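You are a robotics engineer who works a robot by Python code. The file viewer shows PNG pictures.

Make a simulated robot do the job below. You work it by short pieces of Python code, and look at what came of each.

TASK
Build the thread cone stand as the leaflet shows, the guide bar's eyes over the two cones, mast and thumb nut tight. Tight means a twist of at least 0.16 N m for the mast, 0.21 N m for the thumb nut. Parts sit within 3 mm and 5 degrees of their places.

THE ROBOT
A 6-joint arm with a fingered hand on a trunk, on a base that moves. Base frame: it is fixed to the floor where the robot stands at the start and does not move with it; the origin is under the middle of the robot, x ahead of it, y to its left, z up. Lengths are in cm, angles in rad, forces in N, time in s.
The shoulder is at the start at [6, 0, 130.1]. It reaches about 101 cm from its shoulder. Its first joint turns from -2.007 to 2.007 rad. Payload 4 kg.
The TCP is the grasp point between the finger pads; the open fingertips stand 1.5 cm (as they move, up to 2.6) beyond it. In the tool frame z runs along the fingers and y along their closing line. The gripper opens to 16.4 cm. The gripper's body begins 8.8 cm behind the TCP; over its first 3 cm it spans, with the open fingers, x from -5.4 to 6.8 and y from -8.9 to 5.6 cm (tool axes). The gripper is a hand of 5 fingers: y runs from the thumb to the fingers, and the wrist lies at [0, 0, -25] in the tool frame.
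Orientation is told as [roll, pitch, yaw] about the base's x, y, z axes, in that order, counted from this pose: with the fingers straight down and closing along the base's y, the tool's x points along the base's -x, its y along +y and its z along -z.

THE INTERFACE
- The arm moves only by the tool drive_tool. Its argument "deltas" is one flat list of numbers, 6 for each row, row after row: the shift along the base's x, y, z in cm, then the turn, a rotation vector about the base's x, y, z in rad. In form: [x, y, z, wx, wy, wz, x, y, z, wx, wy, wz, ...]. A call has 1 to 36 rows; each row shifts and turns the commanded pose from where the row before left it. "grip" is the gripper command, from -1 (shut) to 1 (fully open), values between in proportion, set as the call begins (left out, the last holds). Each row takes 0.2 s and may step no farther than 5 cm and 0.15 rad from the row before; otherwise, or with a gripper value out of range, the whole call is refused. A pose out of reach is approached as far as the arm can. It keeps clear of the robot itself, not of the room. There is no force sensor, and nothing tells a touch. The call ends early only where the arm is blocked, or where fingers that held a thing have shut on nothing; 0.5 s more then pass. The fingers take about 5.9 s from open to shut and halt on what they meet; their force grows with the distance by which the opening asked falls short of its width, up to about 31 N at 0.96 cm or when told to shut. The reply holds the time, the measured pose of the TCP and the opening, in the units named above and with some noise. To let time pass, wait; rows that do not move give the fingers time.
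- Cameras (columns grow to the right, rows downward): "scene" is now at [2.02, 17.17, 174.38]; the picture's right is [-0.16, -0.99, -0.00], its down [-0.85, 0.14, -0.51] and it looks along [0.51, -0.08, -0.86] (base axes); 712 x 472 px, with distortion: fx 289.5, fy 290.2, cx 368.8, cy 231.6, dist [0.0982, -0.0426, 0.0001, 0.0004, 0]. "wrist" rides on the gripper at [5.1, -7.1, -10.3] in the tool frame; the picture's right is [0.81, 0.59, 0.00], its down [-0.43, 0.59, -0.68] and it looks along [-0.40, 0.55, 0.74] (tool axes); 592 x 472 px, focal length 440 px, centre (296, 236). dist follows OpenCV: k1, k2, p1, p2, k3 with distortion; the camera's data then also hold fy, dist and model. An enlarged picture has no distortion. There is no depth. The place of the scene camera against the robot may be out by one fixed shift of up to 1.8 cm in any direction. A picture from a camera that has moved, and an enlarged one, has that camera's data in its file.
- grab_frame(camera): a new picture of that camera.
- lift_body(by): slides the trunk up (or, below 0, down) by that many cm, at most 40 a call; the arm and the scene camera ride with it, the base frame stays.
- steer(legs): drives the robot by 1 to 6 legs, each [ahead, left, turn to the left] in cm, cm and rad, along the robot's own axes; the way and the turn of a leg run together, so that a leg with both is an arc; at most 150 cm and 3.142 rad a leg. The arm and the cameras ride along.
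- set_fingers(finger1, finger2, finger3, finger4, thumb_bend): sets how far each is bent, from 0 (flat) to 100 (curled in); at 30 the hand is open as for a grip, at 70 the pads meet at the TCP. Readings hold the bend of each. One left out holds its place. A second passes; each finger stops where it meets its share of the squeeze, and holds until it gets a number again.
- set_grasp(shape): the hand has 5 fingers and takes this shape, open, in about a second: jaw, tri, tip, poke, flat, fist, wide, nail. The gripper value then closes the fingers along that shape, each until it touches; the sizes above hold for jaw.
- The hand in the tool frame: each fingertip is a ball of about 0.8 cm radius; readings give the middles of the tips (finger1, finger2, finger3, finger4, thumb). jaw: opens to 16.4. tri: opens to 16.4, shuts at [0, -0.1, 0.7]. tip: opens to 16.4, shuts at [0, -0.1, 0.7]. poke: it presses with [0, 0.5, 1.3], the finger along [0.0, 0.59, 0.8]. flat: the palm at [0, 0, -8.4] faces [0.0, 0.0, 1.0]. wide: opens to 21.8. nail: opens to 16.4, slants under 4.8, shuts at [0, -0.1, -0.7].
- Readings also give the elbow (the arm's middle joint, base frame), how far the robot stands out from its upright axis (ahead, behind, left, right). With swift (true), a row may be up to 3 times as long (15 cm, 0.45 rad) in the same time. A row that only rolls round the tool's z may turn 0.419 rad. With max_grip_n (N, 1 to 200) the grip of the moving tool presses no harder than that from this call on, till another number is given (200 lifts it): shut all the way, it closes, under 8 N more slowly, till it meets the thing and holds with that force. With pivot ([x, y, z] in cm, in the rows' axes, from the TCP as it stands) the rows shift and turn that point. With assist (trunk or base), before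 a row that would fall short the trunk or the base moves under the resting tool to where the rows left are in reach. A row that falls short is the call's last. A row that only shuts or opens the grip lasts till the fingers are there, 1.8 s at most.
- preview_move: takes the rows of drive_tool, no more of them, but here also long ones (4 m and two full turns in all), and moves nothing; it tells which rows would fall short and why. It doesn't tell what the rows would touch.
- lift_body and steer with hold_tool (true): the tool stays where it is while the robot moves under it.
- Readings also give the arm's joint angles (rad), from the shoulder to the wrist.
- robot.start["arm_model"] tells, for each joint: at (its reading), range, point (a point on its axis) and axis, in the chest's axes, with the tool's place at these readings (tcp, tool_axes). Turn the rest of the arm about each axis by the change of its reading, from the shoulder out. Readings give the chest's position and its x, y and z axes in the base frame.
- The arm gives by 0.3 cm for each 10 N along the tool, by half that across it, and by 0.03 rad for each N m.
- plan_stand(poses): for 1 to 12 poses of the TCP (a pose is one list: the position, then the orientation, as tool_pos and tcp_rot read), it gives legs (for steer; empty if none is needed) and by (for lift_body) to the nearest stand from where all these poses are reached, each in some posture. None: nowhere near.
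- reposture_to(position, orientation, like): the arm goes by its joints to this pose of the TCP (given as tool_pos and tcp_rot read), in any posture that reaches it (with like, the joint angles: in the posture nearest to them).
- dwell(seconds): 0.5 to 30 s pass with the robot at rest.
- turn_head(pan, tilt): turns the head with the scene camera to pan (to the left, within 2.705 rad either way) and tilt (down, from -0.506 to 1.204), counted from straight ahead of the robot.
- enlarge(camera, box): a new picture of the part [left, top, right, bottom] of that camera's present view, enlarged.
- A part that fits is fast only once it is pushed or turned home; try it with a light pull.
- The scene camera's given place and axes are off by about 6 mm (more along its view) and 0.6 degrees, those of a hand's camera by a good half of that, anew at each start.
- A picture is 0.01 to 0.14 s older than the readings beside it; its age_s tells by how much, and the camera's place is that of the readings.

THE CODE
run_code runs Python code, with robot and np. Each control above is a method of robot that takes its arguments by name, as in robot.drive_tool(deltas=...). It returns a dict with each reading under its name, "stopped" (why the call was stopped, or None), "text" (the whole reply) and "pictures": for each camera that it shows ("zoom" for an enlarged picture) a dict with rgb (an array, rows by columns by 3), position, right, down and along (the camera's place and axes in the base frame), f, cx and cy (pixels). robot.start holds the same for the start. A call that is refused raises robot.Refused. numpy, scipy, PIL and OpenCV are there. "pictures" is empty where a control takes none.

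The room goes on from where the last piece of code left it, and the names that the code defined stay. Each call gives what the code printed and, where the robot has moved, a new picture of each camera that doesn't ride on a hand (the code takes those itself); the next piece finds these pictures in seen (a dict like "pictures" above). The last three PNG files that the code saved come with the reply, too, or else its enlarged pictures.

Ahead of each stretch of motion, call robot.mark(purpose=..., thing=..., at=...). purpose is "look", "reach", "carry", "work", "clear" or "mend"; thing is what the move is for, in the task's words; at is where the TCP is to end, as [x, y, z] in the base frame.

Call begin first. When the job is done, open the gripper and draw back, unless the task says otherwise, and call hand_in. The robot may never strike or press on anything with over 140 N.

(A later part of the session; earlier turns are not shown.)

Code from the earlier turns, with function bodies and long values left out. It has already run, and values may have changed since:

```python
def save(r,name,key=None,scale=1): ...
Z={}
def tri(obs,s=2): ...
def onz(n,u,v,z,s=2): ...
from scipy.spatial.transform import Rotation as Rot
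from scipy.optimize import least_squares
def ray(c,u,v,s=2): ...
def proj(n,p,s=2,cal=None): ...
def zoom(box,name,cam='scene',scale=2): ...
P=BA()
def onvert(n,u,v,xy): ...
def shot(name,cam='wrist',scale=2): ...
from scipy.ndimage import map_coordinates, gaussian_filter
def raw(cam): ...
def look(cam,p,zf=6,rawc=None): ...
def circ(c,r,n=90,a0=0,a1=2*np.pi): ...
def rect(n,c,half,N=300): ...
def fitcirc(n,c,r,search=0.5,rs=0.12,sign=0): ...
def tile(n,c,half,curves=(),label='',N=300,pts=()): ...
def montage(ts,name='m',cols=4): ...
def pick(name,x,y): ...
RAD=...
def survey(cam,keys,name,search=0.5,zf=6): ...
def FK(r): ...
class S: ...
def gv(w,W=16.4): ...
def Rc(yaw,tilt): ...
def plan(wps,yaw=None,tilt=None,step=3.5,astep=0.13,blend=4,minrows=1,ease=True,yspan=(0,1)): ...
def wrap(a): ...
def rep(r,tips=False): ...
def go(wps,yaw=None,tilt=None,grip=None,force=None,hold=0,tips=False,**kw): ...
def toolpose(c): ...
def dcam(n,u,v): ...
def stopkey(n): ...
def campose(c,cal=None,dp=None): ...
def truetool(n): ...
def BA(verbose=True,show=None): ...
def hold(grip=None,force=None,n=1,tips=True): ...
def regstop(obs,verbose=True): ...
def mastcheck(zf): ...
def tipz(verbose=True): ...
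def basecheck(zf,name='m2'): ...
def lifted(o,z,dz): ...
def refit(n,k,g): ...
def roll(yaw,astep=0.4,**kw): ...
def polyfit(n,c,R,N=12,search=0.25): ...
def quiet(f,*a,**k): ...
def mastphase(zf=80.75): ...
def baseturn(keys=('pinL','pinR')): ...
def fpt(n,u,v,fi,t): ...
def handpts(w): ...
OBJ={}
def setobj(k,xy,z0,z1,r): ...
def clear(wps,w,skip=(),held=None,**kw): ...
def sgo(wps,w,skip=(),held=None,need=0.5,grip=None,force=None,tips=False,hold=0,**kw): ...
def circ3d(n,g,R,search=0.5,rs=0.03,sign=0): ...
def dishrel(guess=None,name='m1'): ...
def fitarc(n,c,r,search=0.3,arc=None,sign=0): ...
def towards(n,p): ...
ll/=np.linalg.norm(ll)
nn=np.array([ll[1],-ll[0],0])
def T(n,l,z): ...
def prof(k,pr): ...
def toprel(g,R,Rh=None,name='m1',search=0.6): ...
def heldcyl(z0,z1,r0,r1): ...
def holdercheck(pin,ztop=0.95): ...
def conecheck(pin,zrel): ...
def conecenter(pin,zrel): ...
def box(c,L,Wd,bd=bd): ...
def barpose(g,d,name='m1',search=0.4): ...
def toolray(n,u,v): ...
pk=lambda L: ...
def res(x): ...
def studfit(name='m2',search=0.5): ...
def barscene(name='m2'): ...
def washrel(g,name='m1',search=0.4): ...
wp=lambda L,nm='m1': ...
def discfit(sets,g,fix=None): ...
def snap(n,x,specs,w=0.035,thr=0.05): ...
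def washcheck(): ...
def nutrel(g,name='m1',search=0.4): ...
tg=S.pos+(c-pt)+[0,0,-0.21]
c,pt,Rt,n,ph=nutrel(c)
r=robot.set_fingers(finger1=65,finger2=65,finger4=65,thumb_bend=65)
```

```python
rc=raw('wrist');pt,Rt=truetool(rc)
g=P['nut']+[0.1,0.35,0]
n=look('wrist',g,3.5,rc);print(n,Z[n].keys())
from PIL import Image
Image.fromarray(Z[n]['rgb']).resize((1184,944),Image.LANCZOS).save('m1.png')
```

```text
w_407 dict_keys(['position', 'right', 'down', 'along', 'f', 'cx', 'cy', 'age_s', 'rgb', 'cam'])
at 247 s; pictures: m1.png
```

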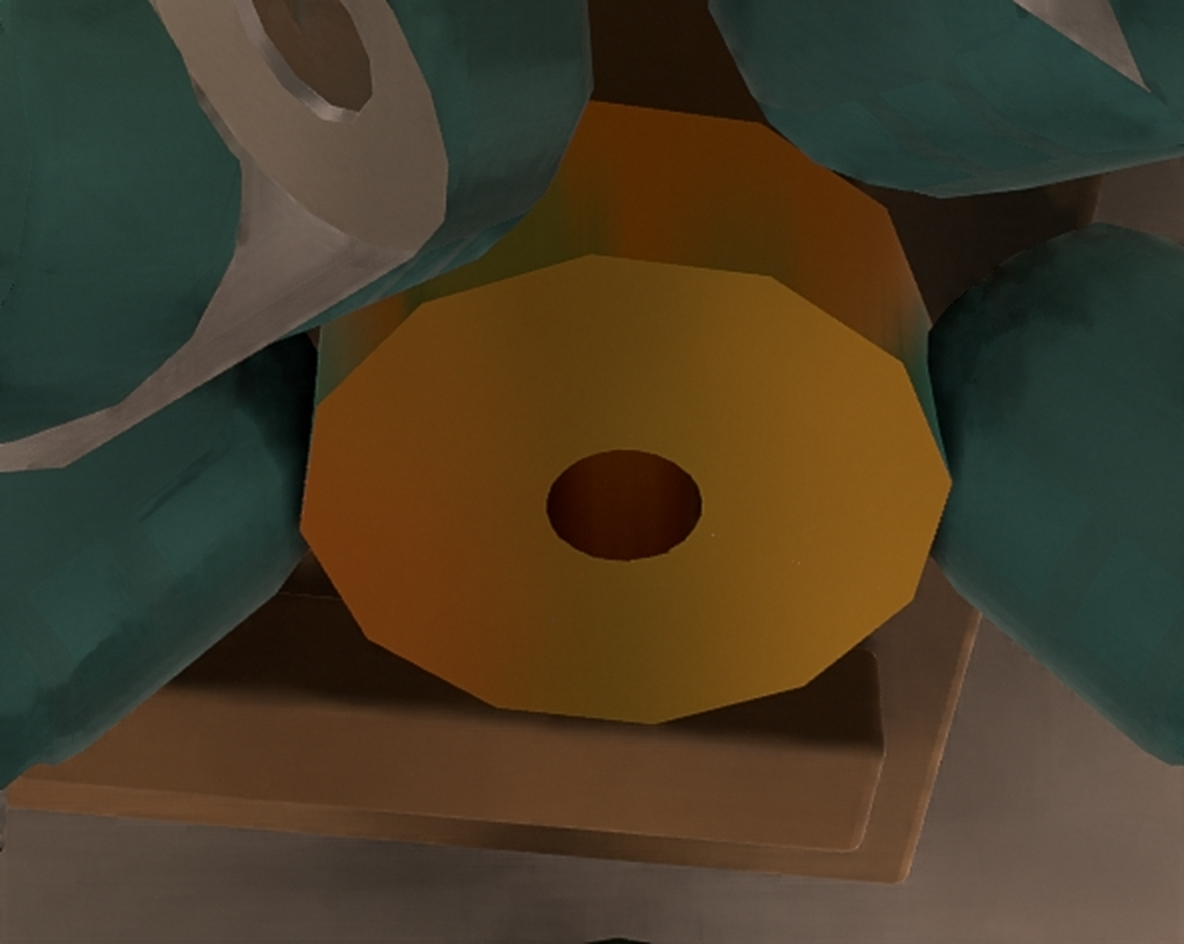

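```python
def nutmodel(x):
    R=Rot.from_rotvec([x[3],x[4],0]).as_matrix()
    a=x[5]+np.arange(13)*np.pi/6;V=np.stack([np.cos(a),np.sin(a),0*a],1)*1.406
    pts=[];tan=[]
    for i in range(12):
        for s in np.linspace(0.12,0.88,7):
            pts.append(V[i]*(1-s)+V[i+1]*s);tan.append(V[i+1]-V[i])
    for t in np.linspace(0,2*np.pi,24,endpoint=False):
        pts.append([0.335*np.cos(t),0.335*np.sin(t),0]);tan.append([-np.sin(t),np.cos(t),0])
    return np.array(pts)@R.T+x[:3],np.array(tan)@R.T,V[:12]@R.T+x[:3],R
def nut6(n,x0,name='m1',wins=(14,8,4,3)):
    im=gaussian_filter(np.sqrt(Z[n]['rgb'].astype(float)+10),(0.8,0.8,0));gy,gx=np.gradient(im,axis=(0,1));x=np.array(x0,float)
    for w in wins:
        p,t,_,_=nutmodel(x);uv=proj(n,p,1);tt=proj(n,p+0.01*t,1)-uv;tt/=np.linalg.norm(tt,axis=1)[:,None];nr=np.stack([tt[:,1],-tt[:,0]],1)
        d=np.linspace(-w,w,8*w+1);obs=[];idx=[]
        for i in range(len(p)):
            q=uv[i]+d[:,None]*nr[i]
            v=np.sqrt(sum((map_coordinates(gx[...,c],[q[:,1],q[:,0]],order=1)*nr[i,0]+map_coordinates(gy[...,c],[q[:,1],q[:,0]],order=1)*nr[i,1])**2 for c in range(3)))
            k=v.argmax()
            if 0<k<len(d)-1 and v[k]>0.15:
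                ww=np.clip(v-0.6*v[k],0,None)*(np.abs(d-d[k])<2);obs.append(uv[i]+nr[i]*(ww@d)/ww.sum());idx.append(i)
        obs=np.array(obs)
        s=least_squares(lambda x:((proj(n,nutmodel(x)[0][idx],1)-obs)*nr[idx]).sum(1),x,loss='cauchy',f_scale=max(0.4,w/6));x=s.x
    p,t,V,R=nutmodel(x);montage([tile(n,x[:3],2.2,[p,V-R[:,2]],N=600)],name)
    return x,(np.abs(s.fun)<0.7).sum()
def nutpose(g,name='m1',x0=None):
    rc=raw('wrist');pt,Rt=truetool(rc);n=look('wrist',g,3,rc)
    if x0 is None:
        h,rh,qh=fitcirc(n,g,0.333,0.6,0.08)
        c=[nut6(n,[*h,0,0,ph],name) for ph in np.arange(3)*np.pi/18];x0=max(c,key=lambda a:a[1])[0]
    x,k=nut6(n,x0,name);yaw=np.arctan2(-Rt[1,0],-Rt[0,0])
    print('nut rel',x[:3]-pt,'world',x[:3],'tilt deg',np.degrees(x[3:5]).round(1),'inl',k,'phase hand',round(np.degrees(x[5]-yaw)%30,1),'world',round(np.degrees(x[5])%30,1),'tool-cmd',pt-S.pos)
    return x,pt,Rt,n
o=nutpose(P['nut']+[0.1,0.35,0])
```

```text
nut rel [0.023 0.447 0.218] world [50.023 -8.396 78.419] tilt deg [-2.7 -0.2] inl 100 phase hand 29.0 world 24.4 tool-cmd [-0.206  0.238 -0.078]
at 247 s; pictures: m1.png
```

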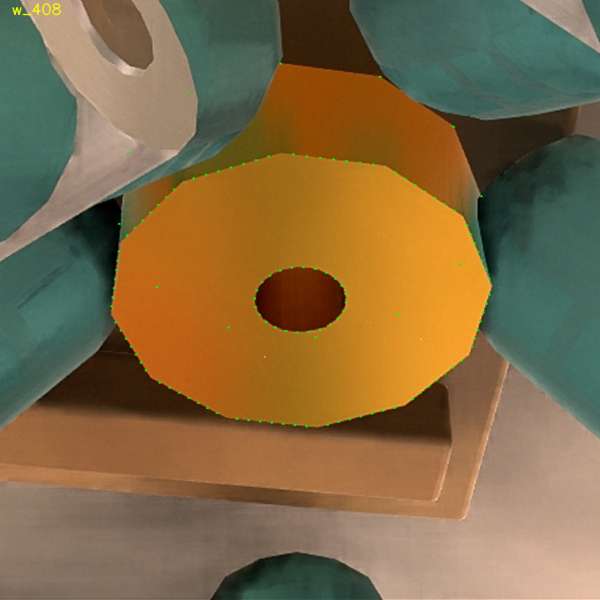

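```python
xn=o[0].copy()
robot.mark(purpose='carry',thing='thumb nut',at=[58.0,9.1,103.6])
r=go([S.pos+[0,0,1.8]],step=0.6,minrows=3,tips=True)
xn[2]+=1.8
o=nutpose(xn[:3]);g=shot('w0')
```

```text
t 248.0 stop None | cmd [50.207 -9.081 80.079] 0.45 | read-cmd [ 0.123  0.151 -0.029] [-0.002, 0.005] -0.006 | fk-cmd [-0.106  0.283  0.106] [-0.002  0.005] -0.0072 | w 0.72 q7 -2.578 trunk 16.1
  bend [65.0, 63.0, 48.0, 64.0, 64.0] tips [[1.76, -0.67, 0.66], [1.2, 1.6, 0.78], [-3.14, 4.22, 0.7], [-1.85, -0.62, 0.8], [-0.02, -1.96, 0.61]]
nut rel [0.038 0.371 0.021] world [50.308 -8.406 80.17 ] tilt deg [ 0.1 -0.2] inl 96 phase hand 29.6 world 25.0 tool-cmd [0.064 0.305 0.071]
at 248 s; pictures: scene, m1.png, w0.png
```

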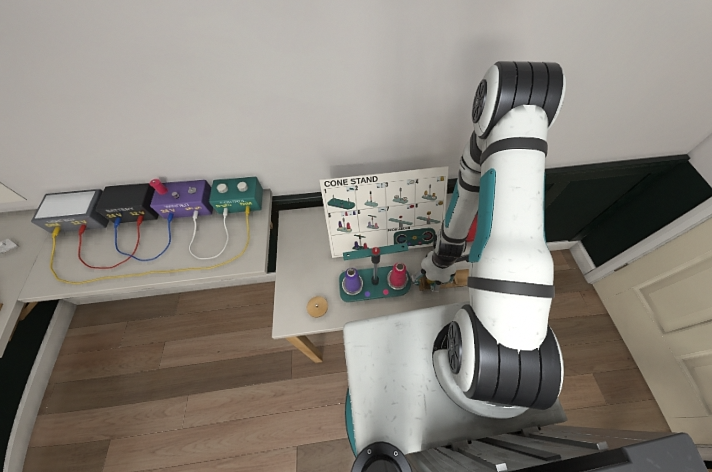

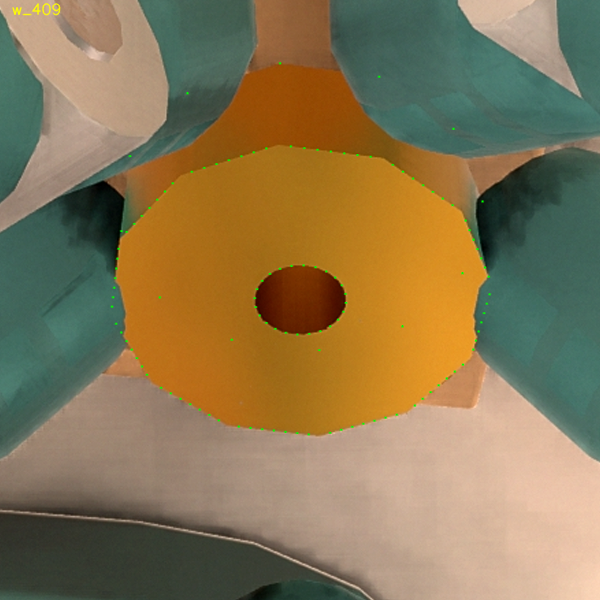

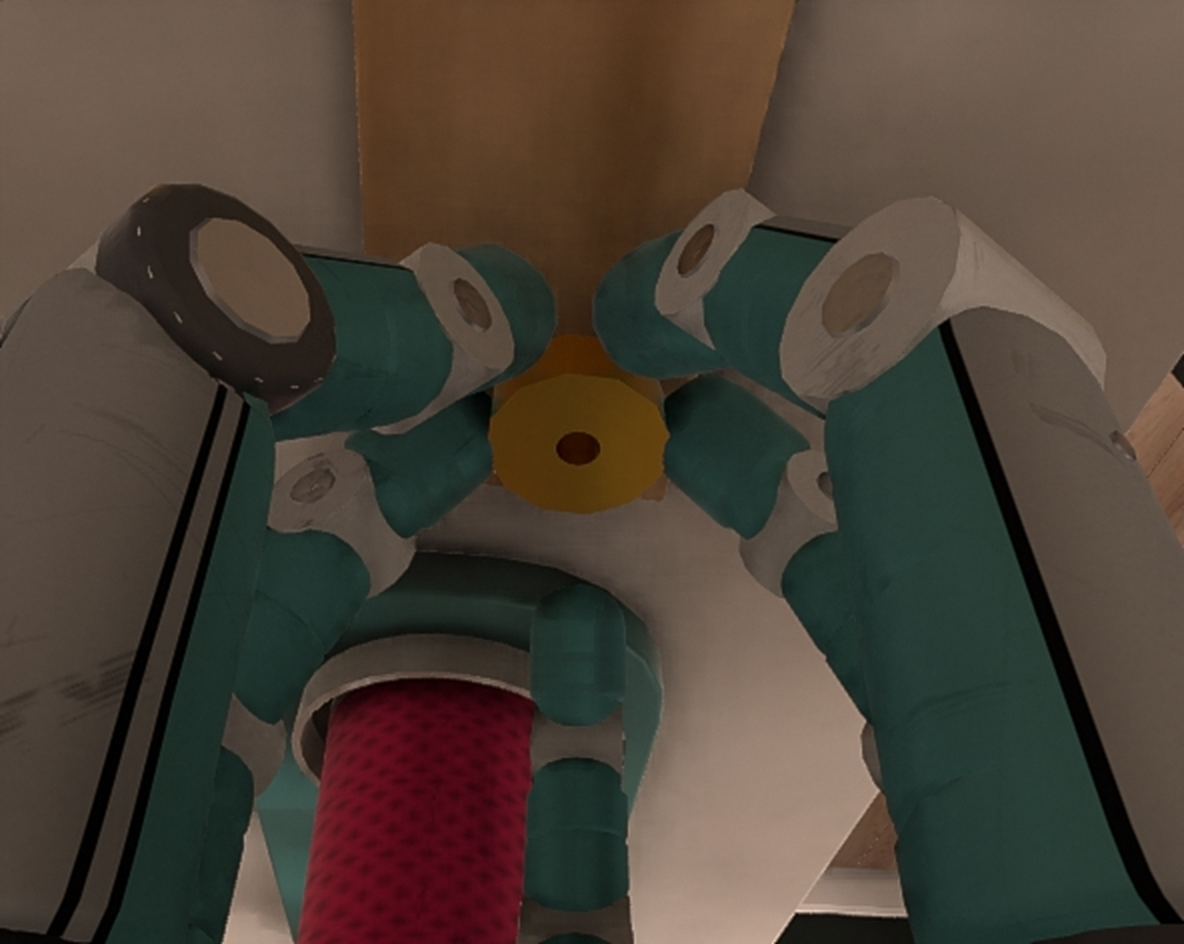

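```python
xn=o[0].copy()
r=robot.set_fingers(finger3=65);rep(r,True)
o=nutpose(xn[:3]);g=shot('w0')
```

```text
t 248.9 stop None | cmd [50.207 -9.081 80.079] 0.45 | read-cmd [ 0.093  0.101 -0.009] [-0.002, 0.005] -0.006 | fk-cmd [-0.133  0.23   0.106] [-0.002  0.005] -0.0072 | w 0.72 q7 -2.58 trunk 16.1
  bend [65.0, 64.0, 50.0, 63.0, 64.0] tips [[1.76, -0.67, 0.66], [1.2, 1.6, 0.78], [-2.9, 3.9, 0.81], [-1.85, -0.62, 0.8], [-0.02, -1.96, 0.61]]
nut rel [0.097 0.361 0.058] world [50.33  -8.457 80.236] tilt deg [0.2 0.7] inl 97 phase hand 0.4 world 25.8 tool-cmd [0.026 0.263 0.1  ]
at 249 s; pictures: scene, m1.png, w0.png
```

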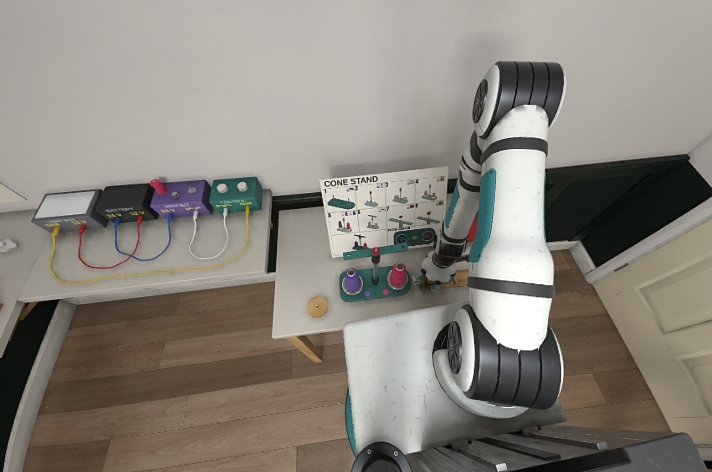

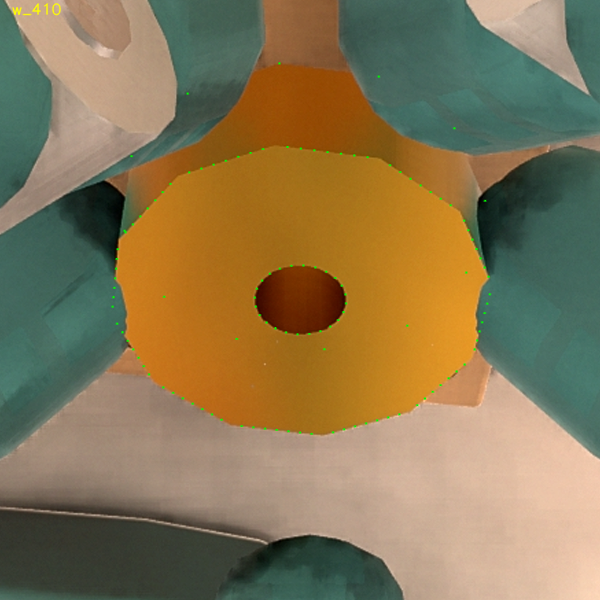

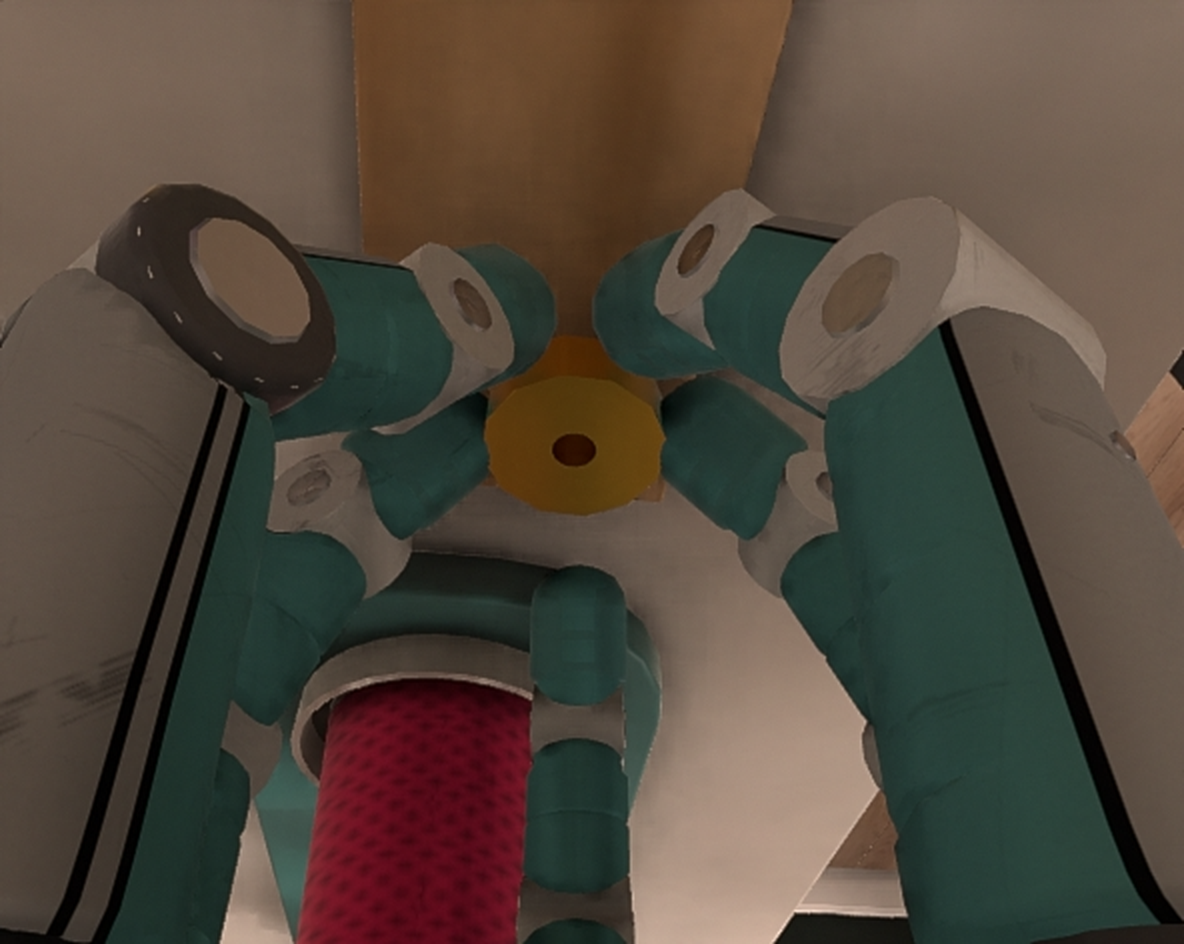

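```python
xn=o[0].copy()
r=robot.dwell(seconds=1.5);rep(r,True)
o=nutpose(xn[:3]);g=shot('w0')
```

```text
t 250.4 stop None | cmd [50.207 -9.081 80.079] 0.45 | read-cmd [ 0.093  0.101 -0.019] [-0.002, 0.005] -0.006 | fk-cmd [-0.133  0.23   0.106] [-0.002  0.005] -0.0072 | w 0.72 q7 -2.58 trunk 16.1
  bend [65.0, 64.0, 50.0, 63.0, 64.0] tips [[1.76, -0.67, 0.66], [1.2, 1.6, 0.78], [-2.79, 3.86, 0.94], [-1.85, -0.62, 0.8], [-0.02, -1.96, 0.61]]
nut rel [0.099 0.357 0.045] world [50.33  -8.46  80.214] tilt deg [0.3 0.8] inl 95 phase hand 0.6 world 26.1 tool-cmd [0.025 0.264 0.09 ]
at 250 s; pictures: scene, m1.png, w0.png
```

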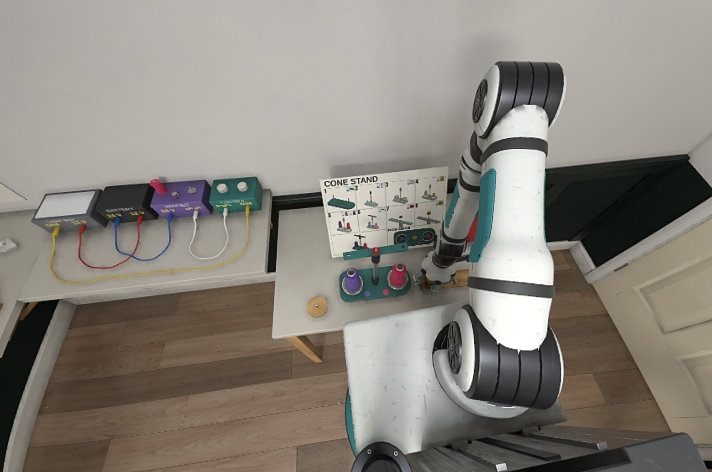

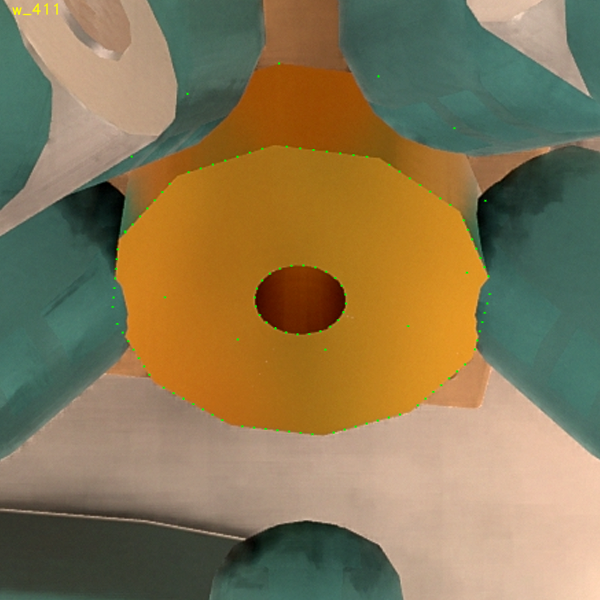

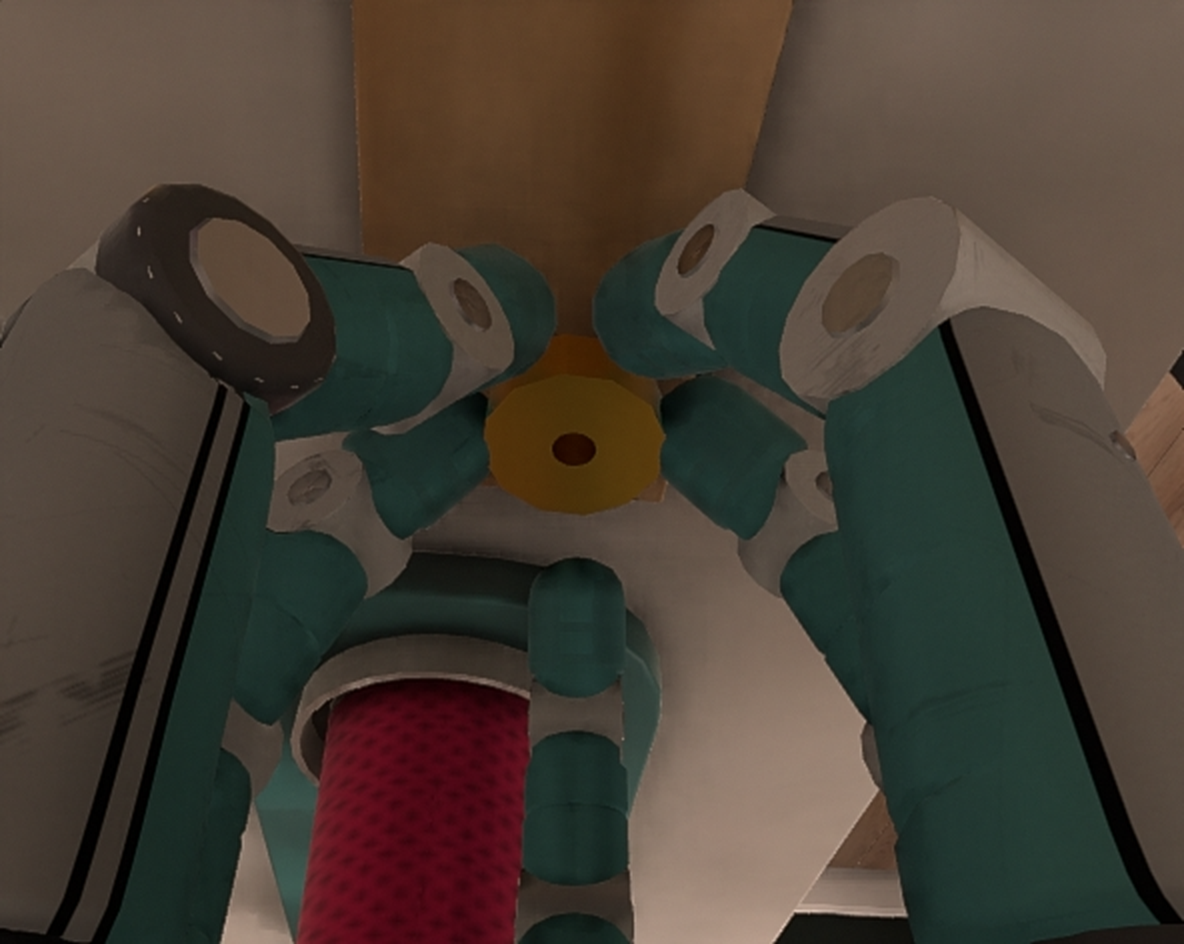

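```python
OBJ.pop('nut',None)
M0=np.r_[P['stud'][:2],0]
TM=lambda n,l,z:M0+n*nn+l*ll+[0,0,z]
end=TM(3.1,-12.9,101.7);wps=[[50.4,-10,88],TM(3.1,-18,101.0),end]
print(wps)
robot.mark(purpose='reach',thing='guide bar',at=[float(x) for x in end])
r=sgo(wps,7.7,yaw=0.33,step=2.5,blend=[4,3],need=0.1,tips=True,skip=('bar0','bar1'))
o=nutpose(S.pos+[0.14,0.35,0.05]);g=shot('w0')
```

```text
[[50.4, -10, 88], array([ 55.523,  -8.993, 101.   ]), array([ 57.058,  -4.129, 101.7  ])]
13 rows; clearances {'pinR': (3.8, 0), 'dish1': (2.7, 0), 'y1': (2.7, 0), 'pink': (2.9, 0), 'pinkb': (1.8, 0), 'pinkm': (2.1, 0), 'bar2': (1.1, 12), 'bar3': (1.8, 12), 'bar4': (2.8, 12)}
t 254.0 stop None | cmd [ 57.058  -4.129 101.7  ] 0.33 | read-cmd [-0.128  0.349 -0.05 ] [0.0, 0.0] -0.005 | fk-cmd [ 0.014  0.474 -0.135] [-0.001  0.   ] -0.0024 | w 0.72 q7 -2.21 trunk 16.1
  bend [65.0, 64.0, 50.0, 63.0, 64.0] tips [[1.76, -0.67, 0.66], [1.2, 1.6, 0.78], [-2.79, 3.86, 0.94], [-1.85, -0.62, 0.8], [-0.02, -1.96, 0.61]]
nut rel [0.141 0.34  0.046] world [ 57.067  -3.461 101.447] tilt deg [0.5 0.7] inl 91 phase hand 0.8 world 19.5 tool-cmd [-0.133  0.329 -0.299]
at 254 s; pictures: scene, m1.png, w0.png
```

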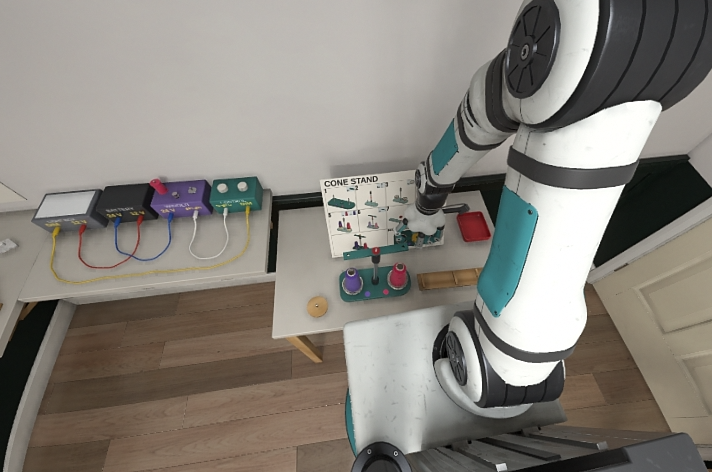

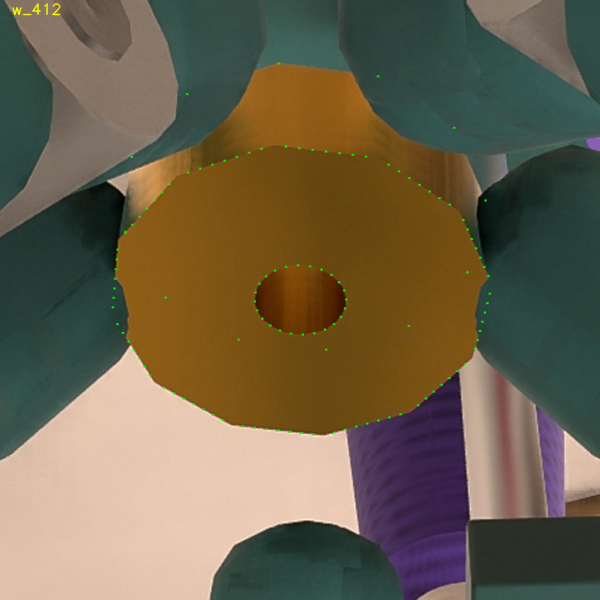

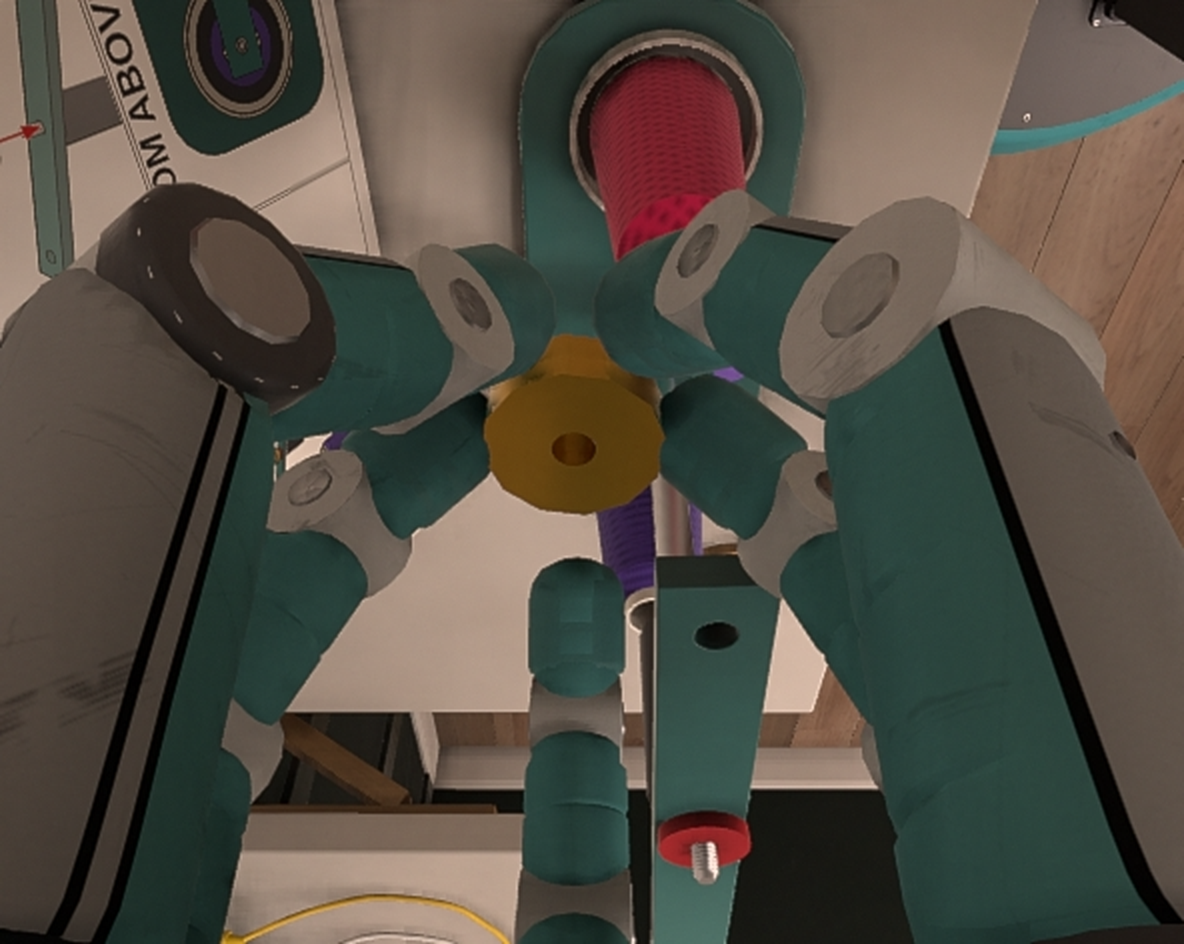

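```python
def edgeline(n,a,b,search=0.35,K=40):
    """fit a straight level edge near the segment a-b; returns points on it"""
    im=gaussian_filter(np.sqrt(Z[n]['rgb'].astype(float)+10),(0.8,0.8,0));d=(b-a)/np.linalg.norm(b-a);e=np.array([d[1],-d[0],0]);s=np.linspace(-search,search,141);out=[]
    H,W=im.shape[:2]
    for t in np.linspace(0,1,K):
        q=a+(b-a)*t+s[:,None]*e;uv=proj(n,q,1)
        if uv.min()<2 or uv[:,0].max()>W-3 or uv[:,1].max()>H-3: continue
        v=np.stack([map_coordinates(im[...,c],[uv[:,1],uv[:,0]],order=3) for c in range(3)],1);gr=np.linalg.norm(np.gradient(v,axis=0),axis=1);k=gr.argmax()
        if 1<k<139: out.append(q[k])
    out=np.array(out);L=(out-M0)@ll;N=(out-M0)@nn
    f=least_squares(lambda x:x[0]+x[1]*L-N,[np.median(N),0],loss='soft_l1',f_scale=0.02);f=least_squares(lambda x:x[0]+x[1]*L-N,f.x,loss='cauchy',f_scale=0.01)
    return f.x,(np.abs(f.fun)<0.02).sum(),out
def barside(th0,name='m2'):
    rc=raw('wrist');d=np.cos(th0)*ll-np.sin(th0)*nn;e=np.array([d[1],-d[0],0]);c=np.r_[M0[:2],101.58]
    n1=look('wrist',c-7.826*d,6,rc);eye,rr,q=fitcirc(n1,c-7.826*d,0.41,0.6,0.06,sign=1)
    off=((eye-(c-7.826*d))@nn)*nn
    n=look('wrist',c-5.3*d,2.4,rc);res=[];pts=[]
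    for s in (1.085,-1.085):
        x,k,o_=edgeline(n,c+off+s*e-8.2*d,c+off+s*e-2.2*d,0.25);res.append(x);pts.append(o_);print(' edge',s,'n at mast',round(x[0],3),'deg',round(-np.degrees(x[1]),2),k)
    n2=look('wrist',c,6,rc);w,rw,qw=fitcirc(n2,c+off+[0,0,0.4],1.1,0.8,0.12)
    print('eye n,l',round((eye-M0)@nn,3),round((eye-M0)@ll,3),round(rr,3),q,'washer n,l',round((w-M0)@nn,3),round((w-M0)@ll,3),round(rw,3),round(qw,2))
    montage([tile(n1,eye,1.2,[circ(eye,rr,24)],N=500),tile(n,c-5.3*d,3.5,pts,N=500),tile(n2,w,2,[circ(w,rw,24)],N=500)],name)
    return -np.degrees(np.mean([x[1] for x in res])),res,n,rc
a,res,n,rc=barside(np.radians(2.9));print('bar off',a)
nb=look('wrist',TM(0,-6,77.67),2.2,rc);pp=[]
for s in (5,-5):
    x,k,o_=edgeline(nb,TM(s,-7.5,77.67),TM(s,-2.5,77.67),1.0);pp.append(o_);print('base edge',x[0],-np.degrees(x[1]),k)
dc,dr,dq=fitcirc(nb,TM(0,-7.84,78.87),3.55,0.6,0.04);print('dish n,l',(dc-M0)@nn,(dc-M0)@ll,dr,dq)
montage([tile(nb,TM(0,-6,77.67),7,pp+[circ(dc,dr,40)],N=700)],'m1')
pt,Rt=truetool(rc);f3=pt+Rt@[-2.79,3.86,0.56];print('f3 n,l,z',(f3-M0)@nn,(f3-M0)@ll,f3[2])
```

```text
edge 1.085 n at mast 1.116 deg 2.66 39
 edge -1.085 n at mast -1.104 deg 2.63 40
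eye n,l 0.33 -7.846 0.412 0.6805555555555556 washer n,l -0.127 -0.05 1.098 0.9
bar off 2.645220121225468
base edge 5.405160314846042 -0.05998379027966266 40
base edge -5.075880092258274 -4.014180274668608 6
dish n,l -0.17789733157080742 -7.8857208233635445 3.597016641518982 0.6666666666666666
f3 n,l,z 2.8405170710706282 -7.863978557084188 100.84089706778677
at 254 s; pictures: m2.png, m1.png
```

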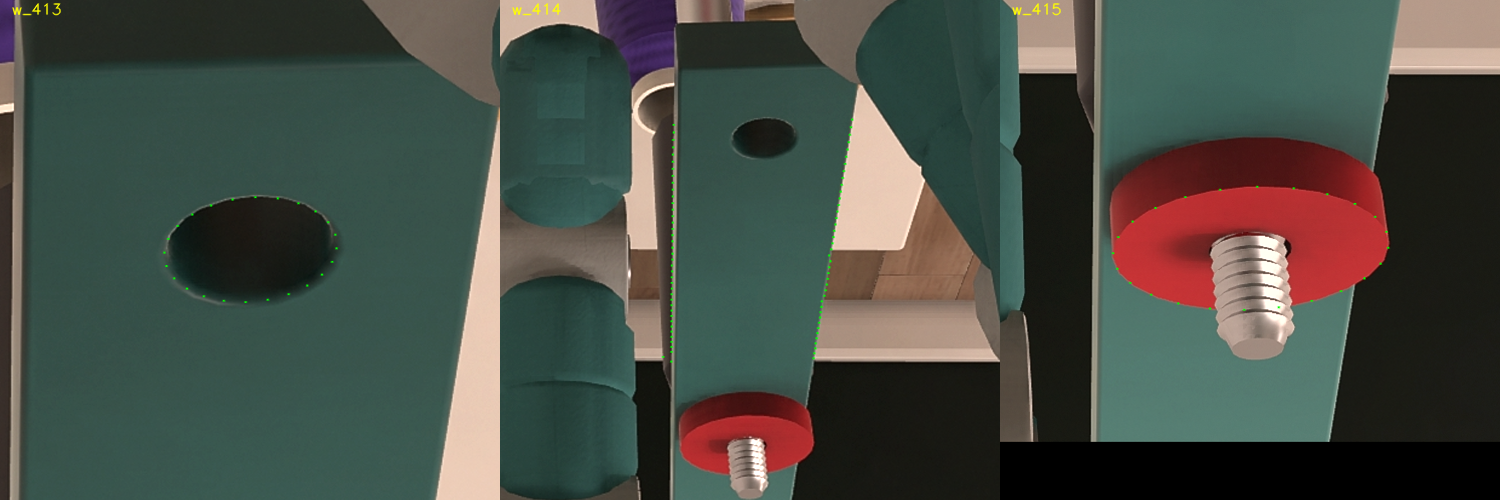

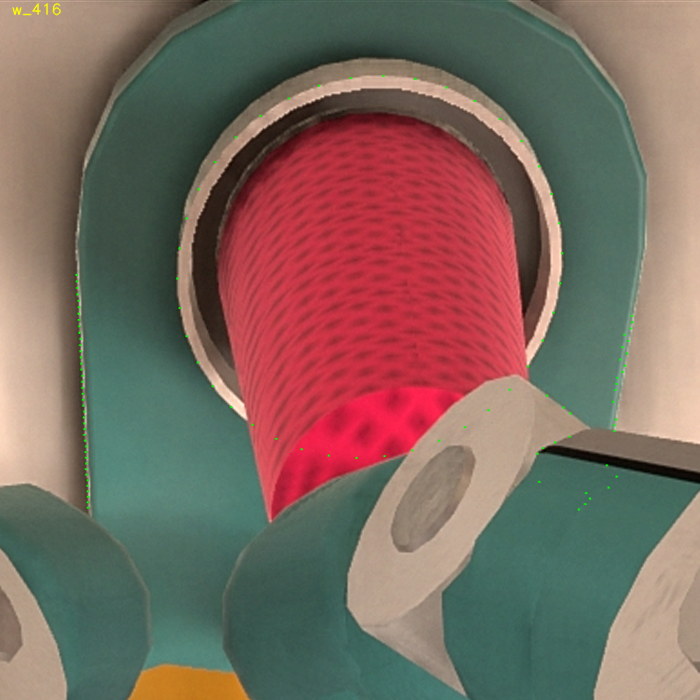

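```python
end=S.pos-0.84*nn+[0,0,0.15]
robot.mark(purpose='work',thing='guide bar',at=[float(x) for x in end])
r=go([end],step=0.25,minrows=4)
a,res,n,rc=barside(np.radians(0.8));print('bar off',a)
pt,Rt=truetool(rc);f3=pt+Rt@[-2.79,3.86,0.56];print('f3 n,l,z',(f3-M0)@nn,(f3-M0)@ll,f3[2])
g=shot('w0')
```

```text
t 255.4 stop None | cmd [ 56.257  -3.877 101.85 ] 0.33 | read-cmd [ 0.023  0.267 -0.1  ] [0.0, 0.0] -0.005 | fk-cmd [ 0.008  0.41  -0.036] [-0.002 -0.   ] -0.0044 | w 0.72 q7 -2.21 trunk 16.1
 edge 1.085 n at mast 1.151 deg 0.54 19
 edge -1.085 n at mast -1.042 deg 1.24 39
eye n,l 0.218 -7.656 0.419 0.5972222222222222 washer n,l -0.065 0.335 1.123 0.72
bar off 0.8920778235607975
f3 n,l,z 2.0820331775251435 -7.941005684554811 101.24350886438594
at 255 s; pictures: scene, m2.png, w0.png
```

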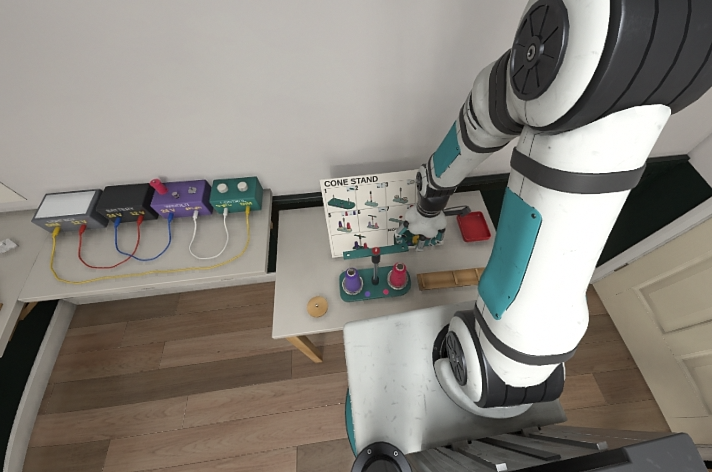

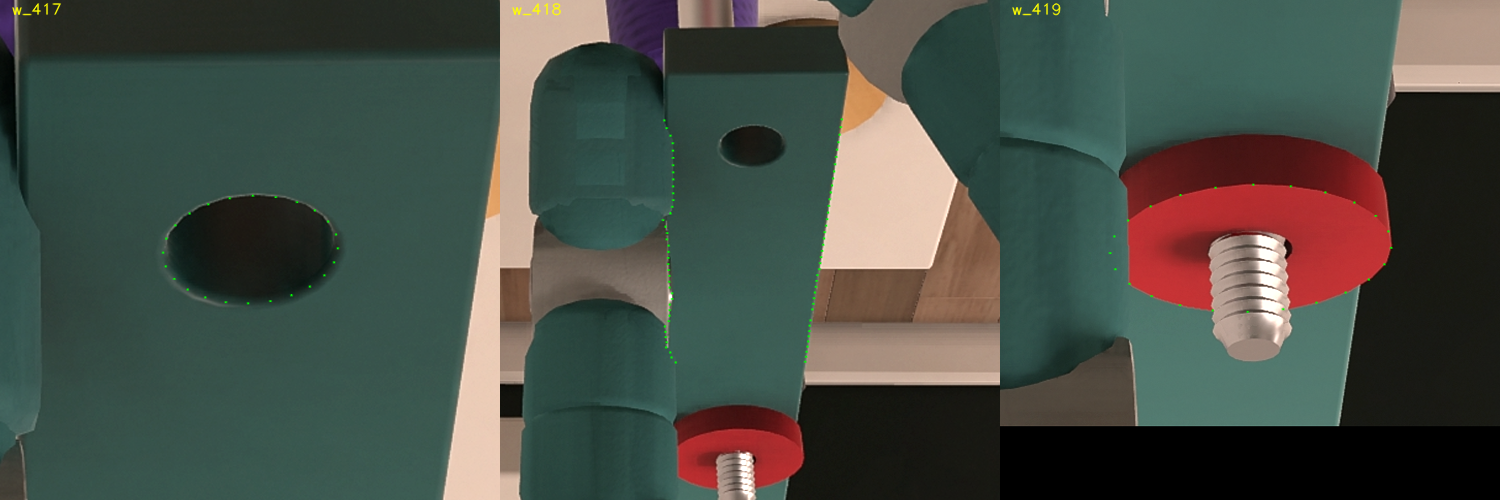

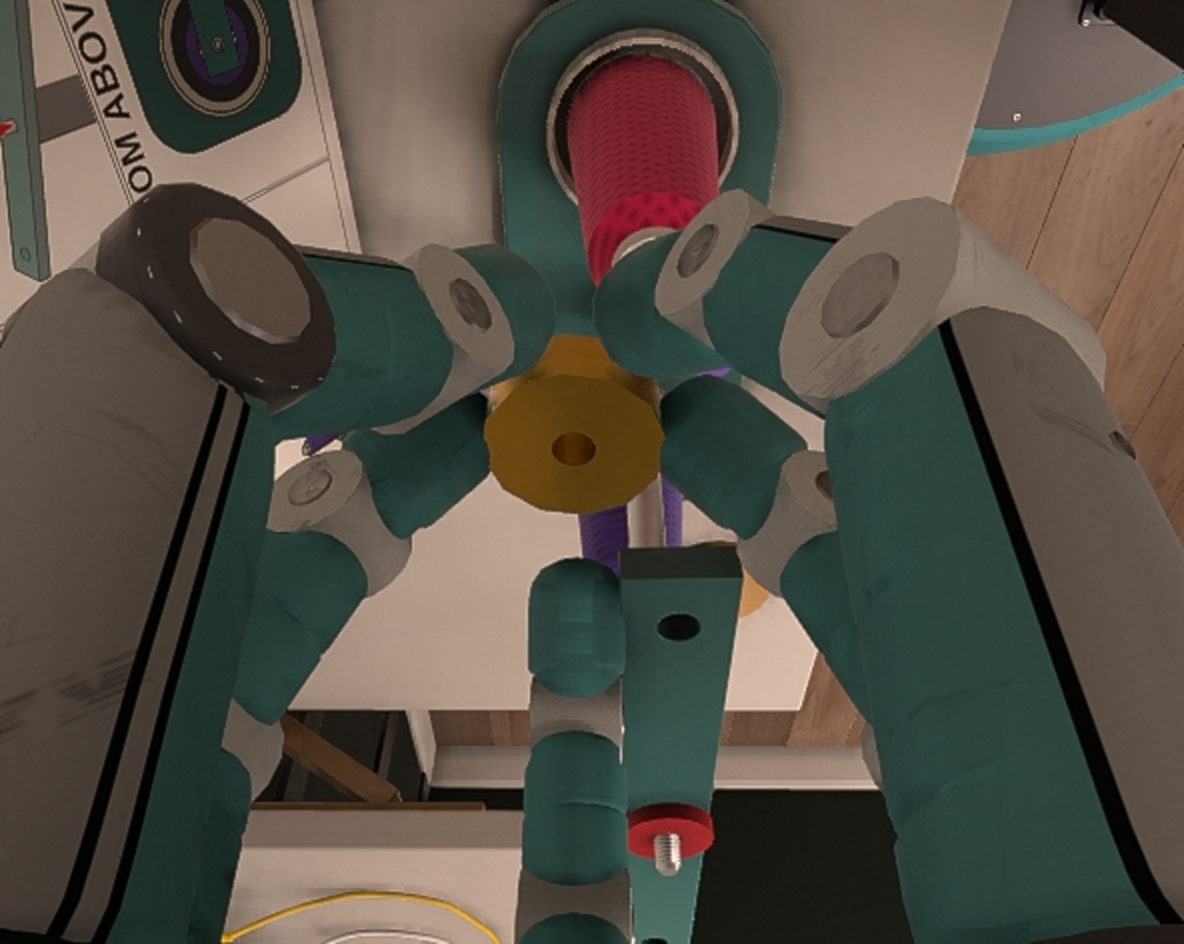

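```python
end=np.array([58.31,8.77,108.0]);wps=[S.pos+0.7*nn+[0,0,0.3],S.pos+1.0*nn+[0,0,6.5],[58.31,8.77,110.3],end]
robot.mark(purpose='carry',thing='thumb nut',at=[58.31,8.77,103.5])
print(clear(wps,7.7,yaw=1.44,step=2.2,blend=[0.4,3,2],yspan=(0.15,0.95)))
r=sgo(wps,7.7,yaw=1.44,step=2.2,blend=[0.4,3,2],yspan=(0.15,0.95),need=0.5,tips=True,skip=('bar0','bar1'))
o=nutpose(S.pos+[-0.24,0.28,0.0]);g=shot('w0')
```

```text
13 rows; clearances {'bar0': (-0.0, 0), 'bar1': (0.1, 0), 'bar2': (0.8, 0), 'bar3': (1.6, 0), 'bar4': (2.6, 0), 'bar5': (3.9, 0)}
-0.0
13 rows; clearances {'bar2': (0.8, 0), 'bar3': (1.6, 0), 'bar4': (2.6, 0), 'bar5': (3.9, 0)}
t 258.3 stop None | cmd [ 58.31   8.77 108.  ] 1.44 | read-cmd [-0.05  0.4  -0.21] [0.0, 0.003] -0.009 | fk-cmd [-0.293  0.558 -0.126] [-0.001  0.003] -0.0099 | w 0.72 q7 -2.93 trunk 16.1
  bend [65.0, 64.0, 50.0, 63.0, 64.0] tips [[1.76, -0.67, 0.66], [1.2, 1.6, 0.78], [-2.79, 3.86, 0.94], [-1.85, -0.62, 0.8], [-0.02, -1.96, 0.61]]
nut rel [-0.238  0.275  0.052] world [ 57.926   9.427 107.8  ] tilt deg [-0.3  0.8] inl 91 phase hand 0.8 world 22.9 tool-cmd [-0.146  0.382 -0.253]
at 258 s; pictures: scene, m1.png, w0.png
```

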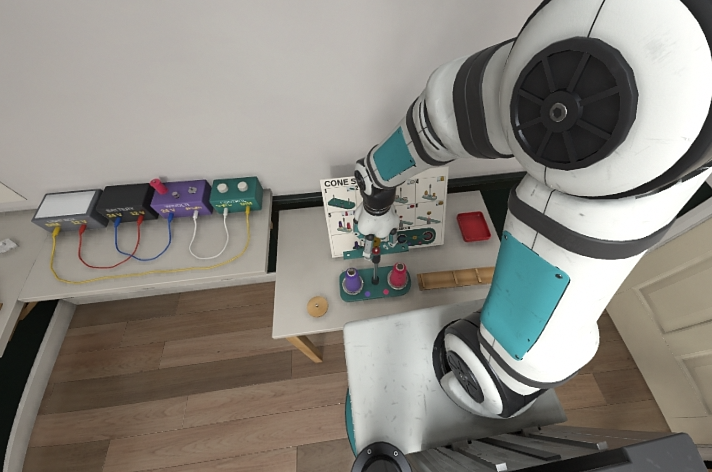

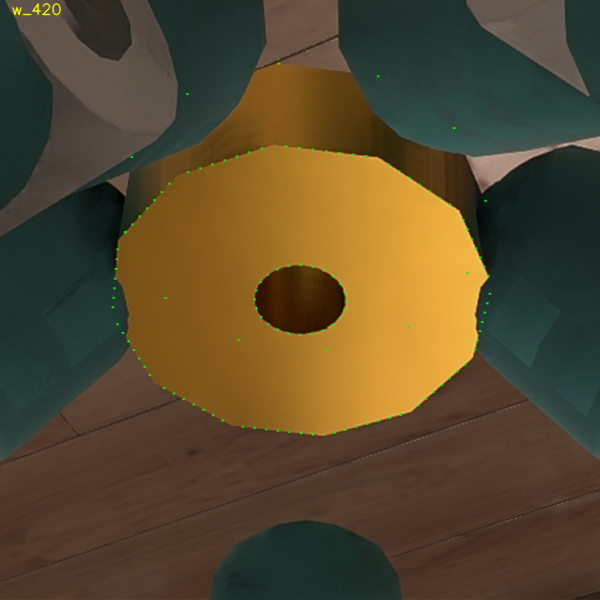

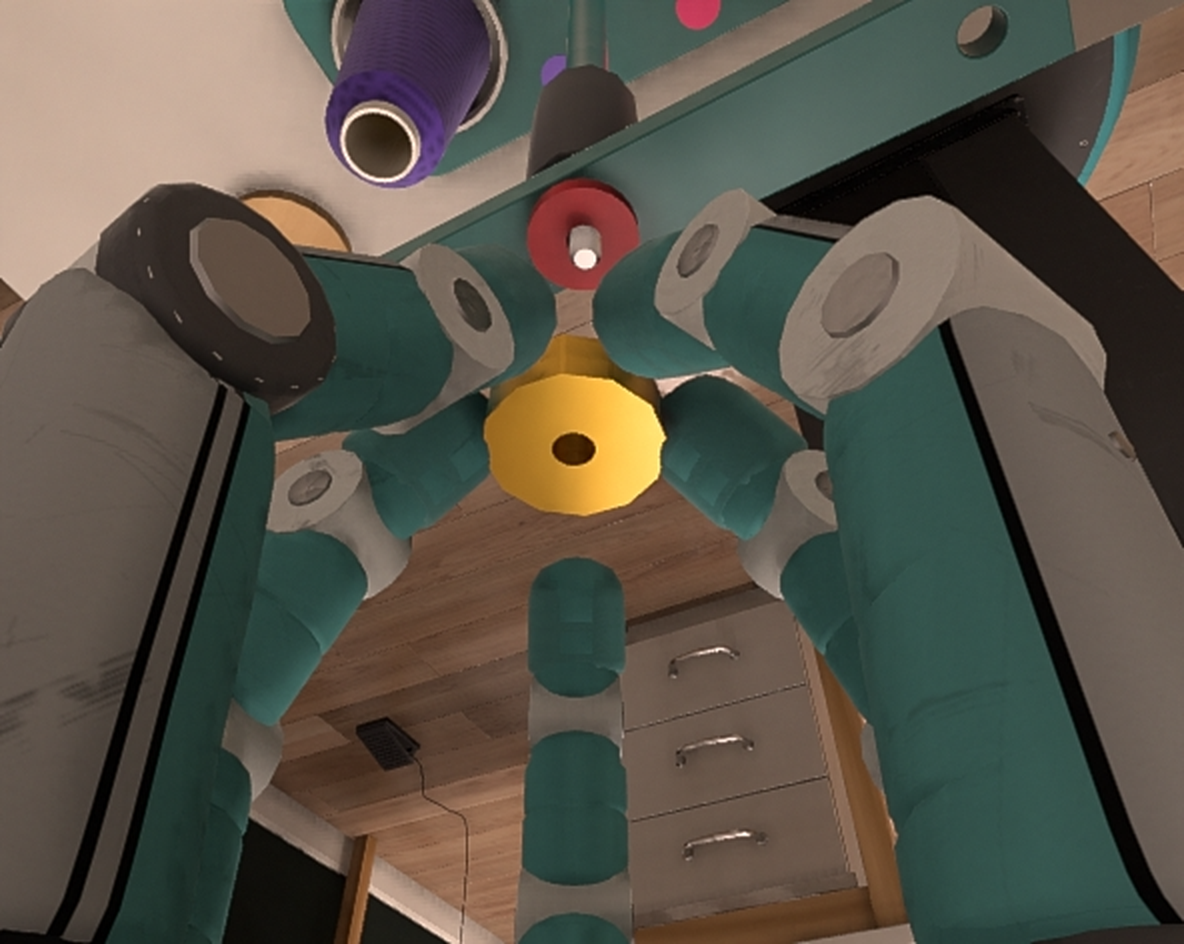

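```python
xn=o[0].copy()
print({k:(np.round(P[k],3),RAD.get(k)) for k in ('mtip','purpleF','dotR','eyeR')})
TH=np.radians(1.24)
def align(xn,keys=('mtip','washer','eyeR','purpleF','dotR'),name='m2',sh=np.zeros(3)):
    rc=raw('wrist');o,_=campose(rc);d=np.cos(TH)*ll-np.sin(TH)*nn
    L={'mtip':(np.r_[M0[:2],102.76],0.2,0.45,-1),'washer':(np.r_[M0[:2],101.98]+WOFF,1.1,0.45,0),'eyeR':(np.r_[M0[:2],101.58]-7.826*d+EOFF,0.41,0.3,1),'purpleF':(P['purpleF'],RAD['purpleF'],0.5,0),'dotR':(P['dotR'],RAD['dotR'],0.6,0)}
    ts=[];ob={}
    for k in keys:
        p,R,se,sg=L[k];n=look('wrist',p+sh,6,rc)
        if n is None: continue
        c,rr,q=fitcirc(n,p+sh,R,se,0.08,sign=sg);ts.append(tile(n,c,R*1.2+0.5,[circ(c,rr,24)],k,N=400));ob[k]=(c,rr,q,p)
        print('  ',k,'seen-model',(c-p)[:2],'r',round(rr,4),'q',round(q,2),'slope',((c-o)/(o[2]-c[2]))[:2])
    montage(ts,name);return ob,o
WOFF=np.zeros(3);EOFF=np.zeros(3)
ob,oc=align(xn)
rs=raw('scene');ns=look('scene',[58,9.1,104.5],6,rs)
cn,rn,qn=fitcirc(ns,xn[:3],1.39,0.6,0.05);cw,rw,qw=fitcirc(ns,np.r_[M0[:2],101.98],1.1,0.6,0.05)
print('scene nut',cn,rn,qn,'washer',cw,rw,qw)
montage([tile(ns,np.array([58,9.1,104.5]),4,[circ(cn,rn,20),circ(cw,rw,20)],N=600)],'m1')
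```

```text
{'mtip': (array([ 57.985,   9.105, 102.76 ]), 0.2), 'purpleF': (array([60.306, 16.464, 88.98 ]), 1.11), 'dotR': (array([53.281,  7.219, 77.722]), 0.9), 'eyeR': (array([ 55.629,   1.642, 101.58 ]), 0.4)}
   mtip seen-model [ 0.125 -0.07 ] r 0.203 q 1.0 slope [-0.392  0.386]
   washer seen-model [ 0.123 -0.01 ] r 1.1005 q 0.79 slope [-0.373  0.371]
   eyeR seen-model [ 0.219 -0.008] r 0.4447 q 0.88 slope [-0.493 -0.101]
   purpleF seen-model [ 0.126 -0.071] r 1.1113 q 1.0 slope [-0.124  0.457]
   dotR seen-model [ 0.147 -0.048] r 0.9037 q 0.58 slope [-0.264  0.098]
scene nut [ 57.358   9.163 107.8  ] 1.3662250034469625 0.20833333333333334 washer [ 57.885   9.175 101.98 ] 1.1723339596546887 0.6944444444444444
at 258 s; pictures: m2.png, m1.png
```

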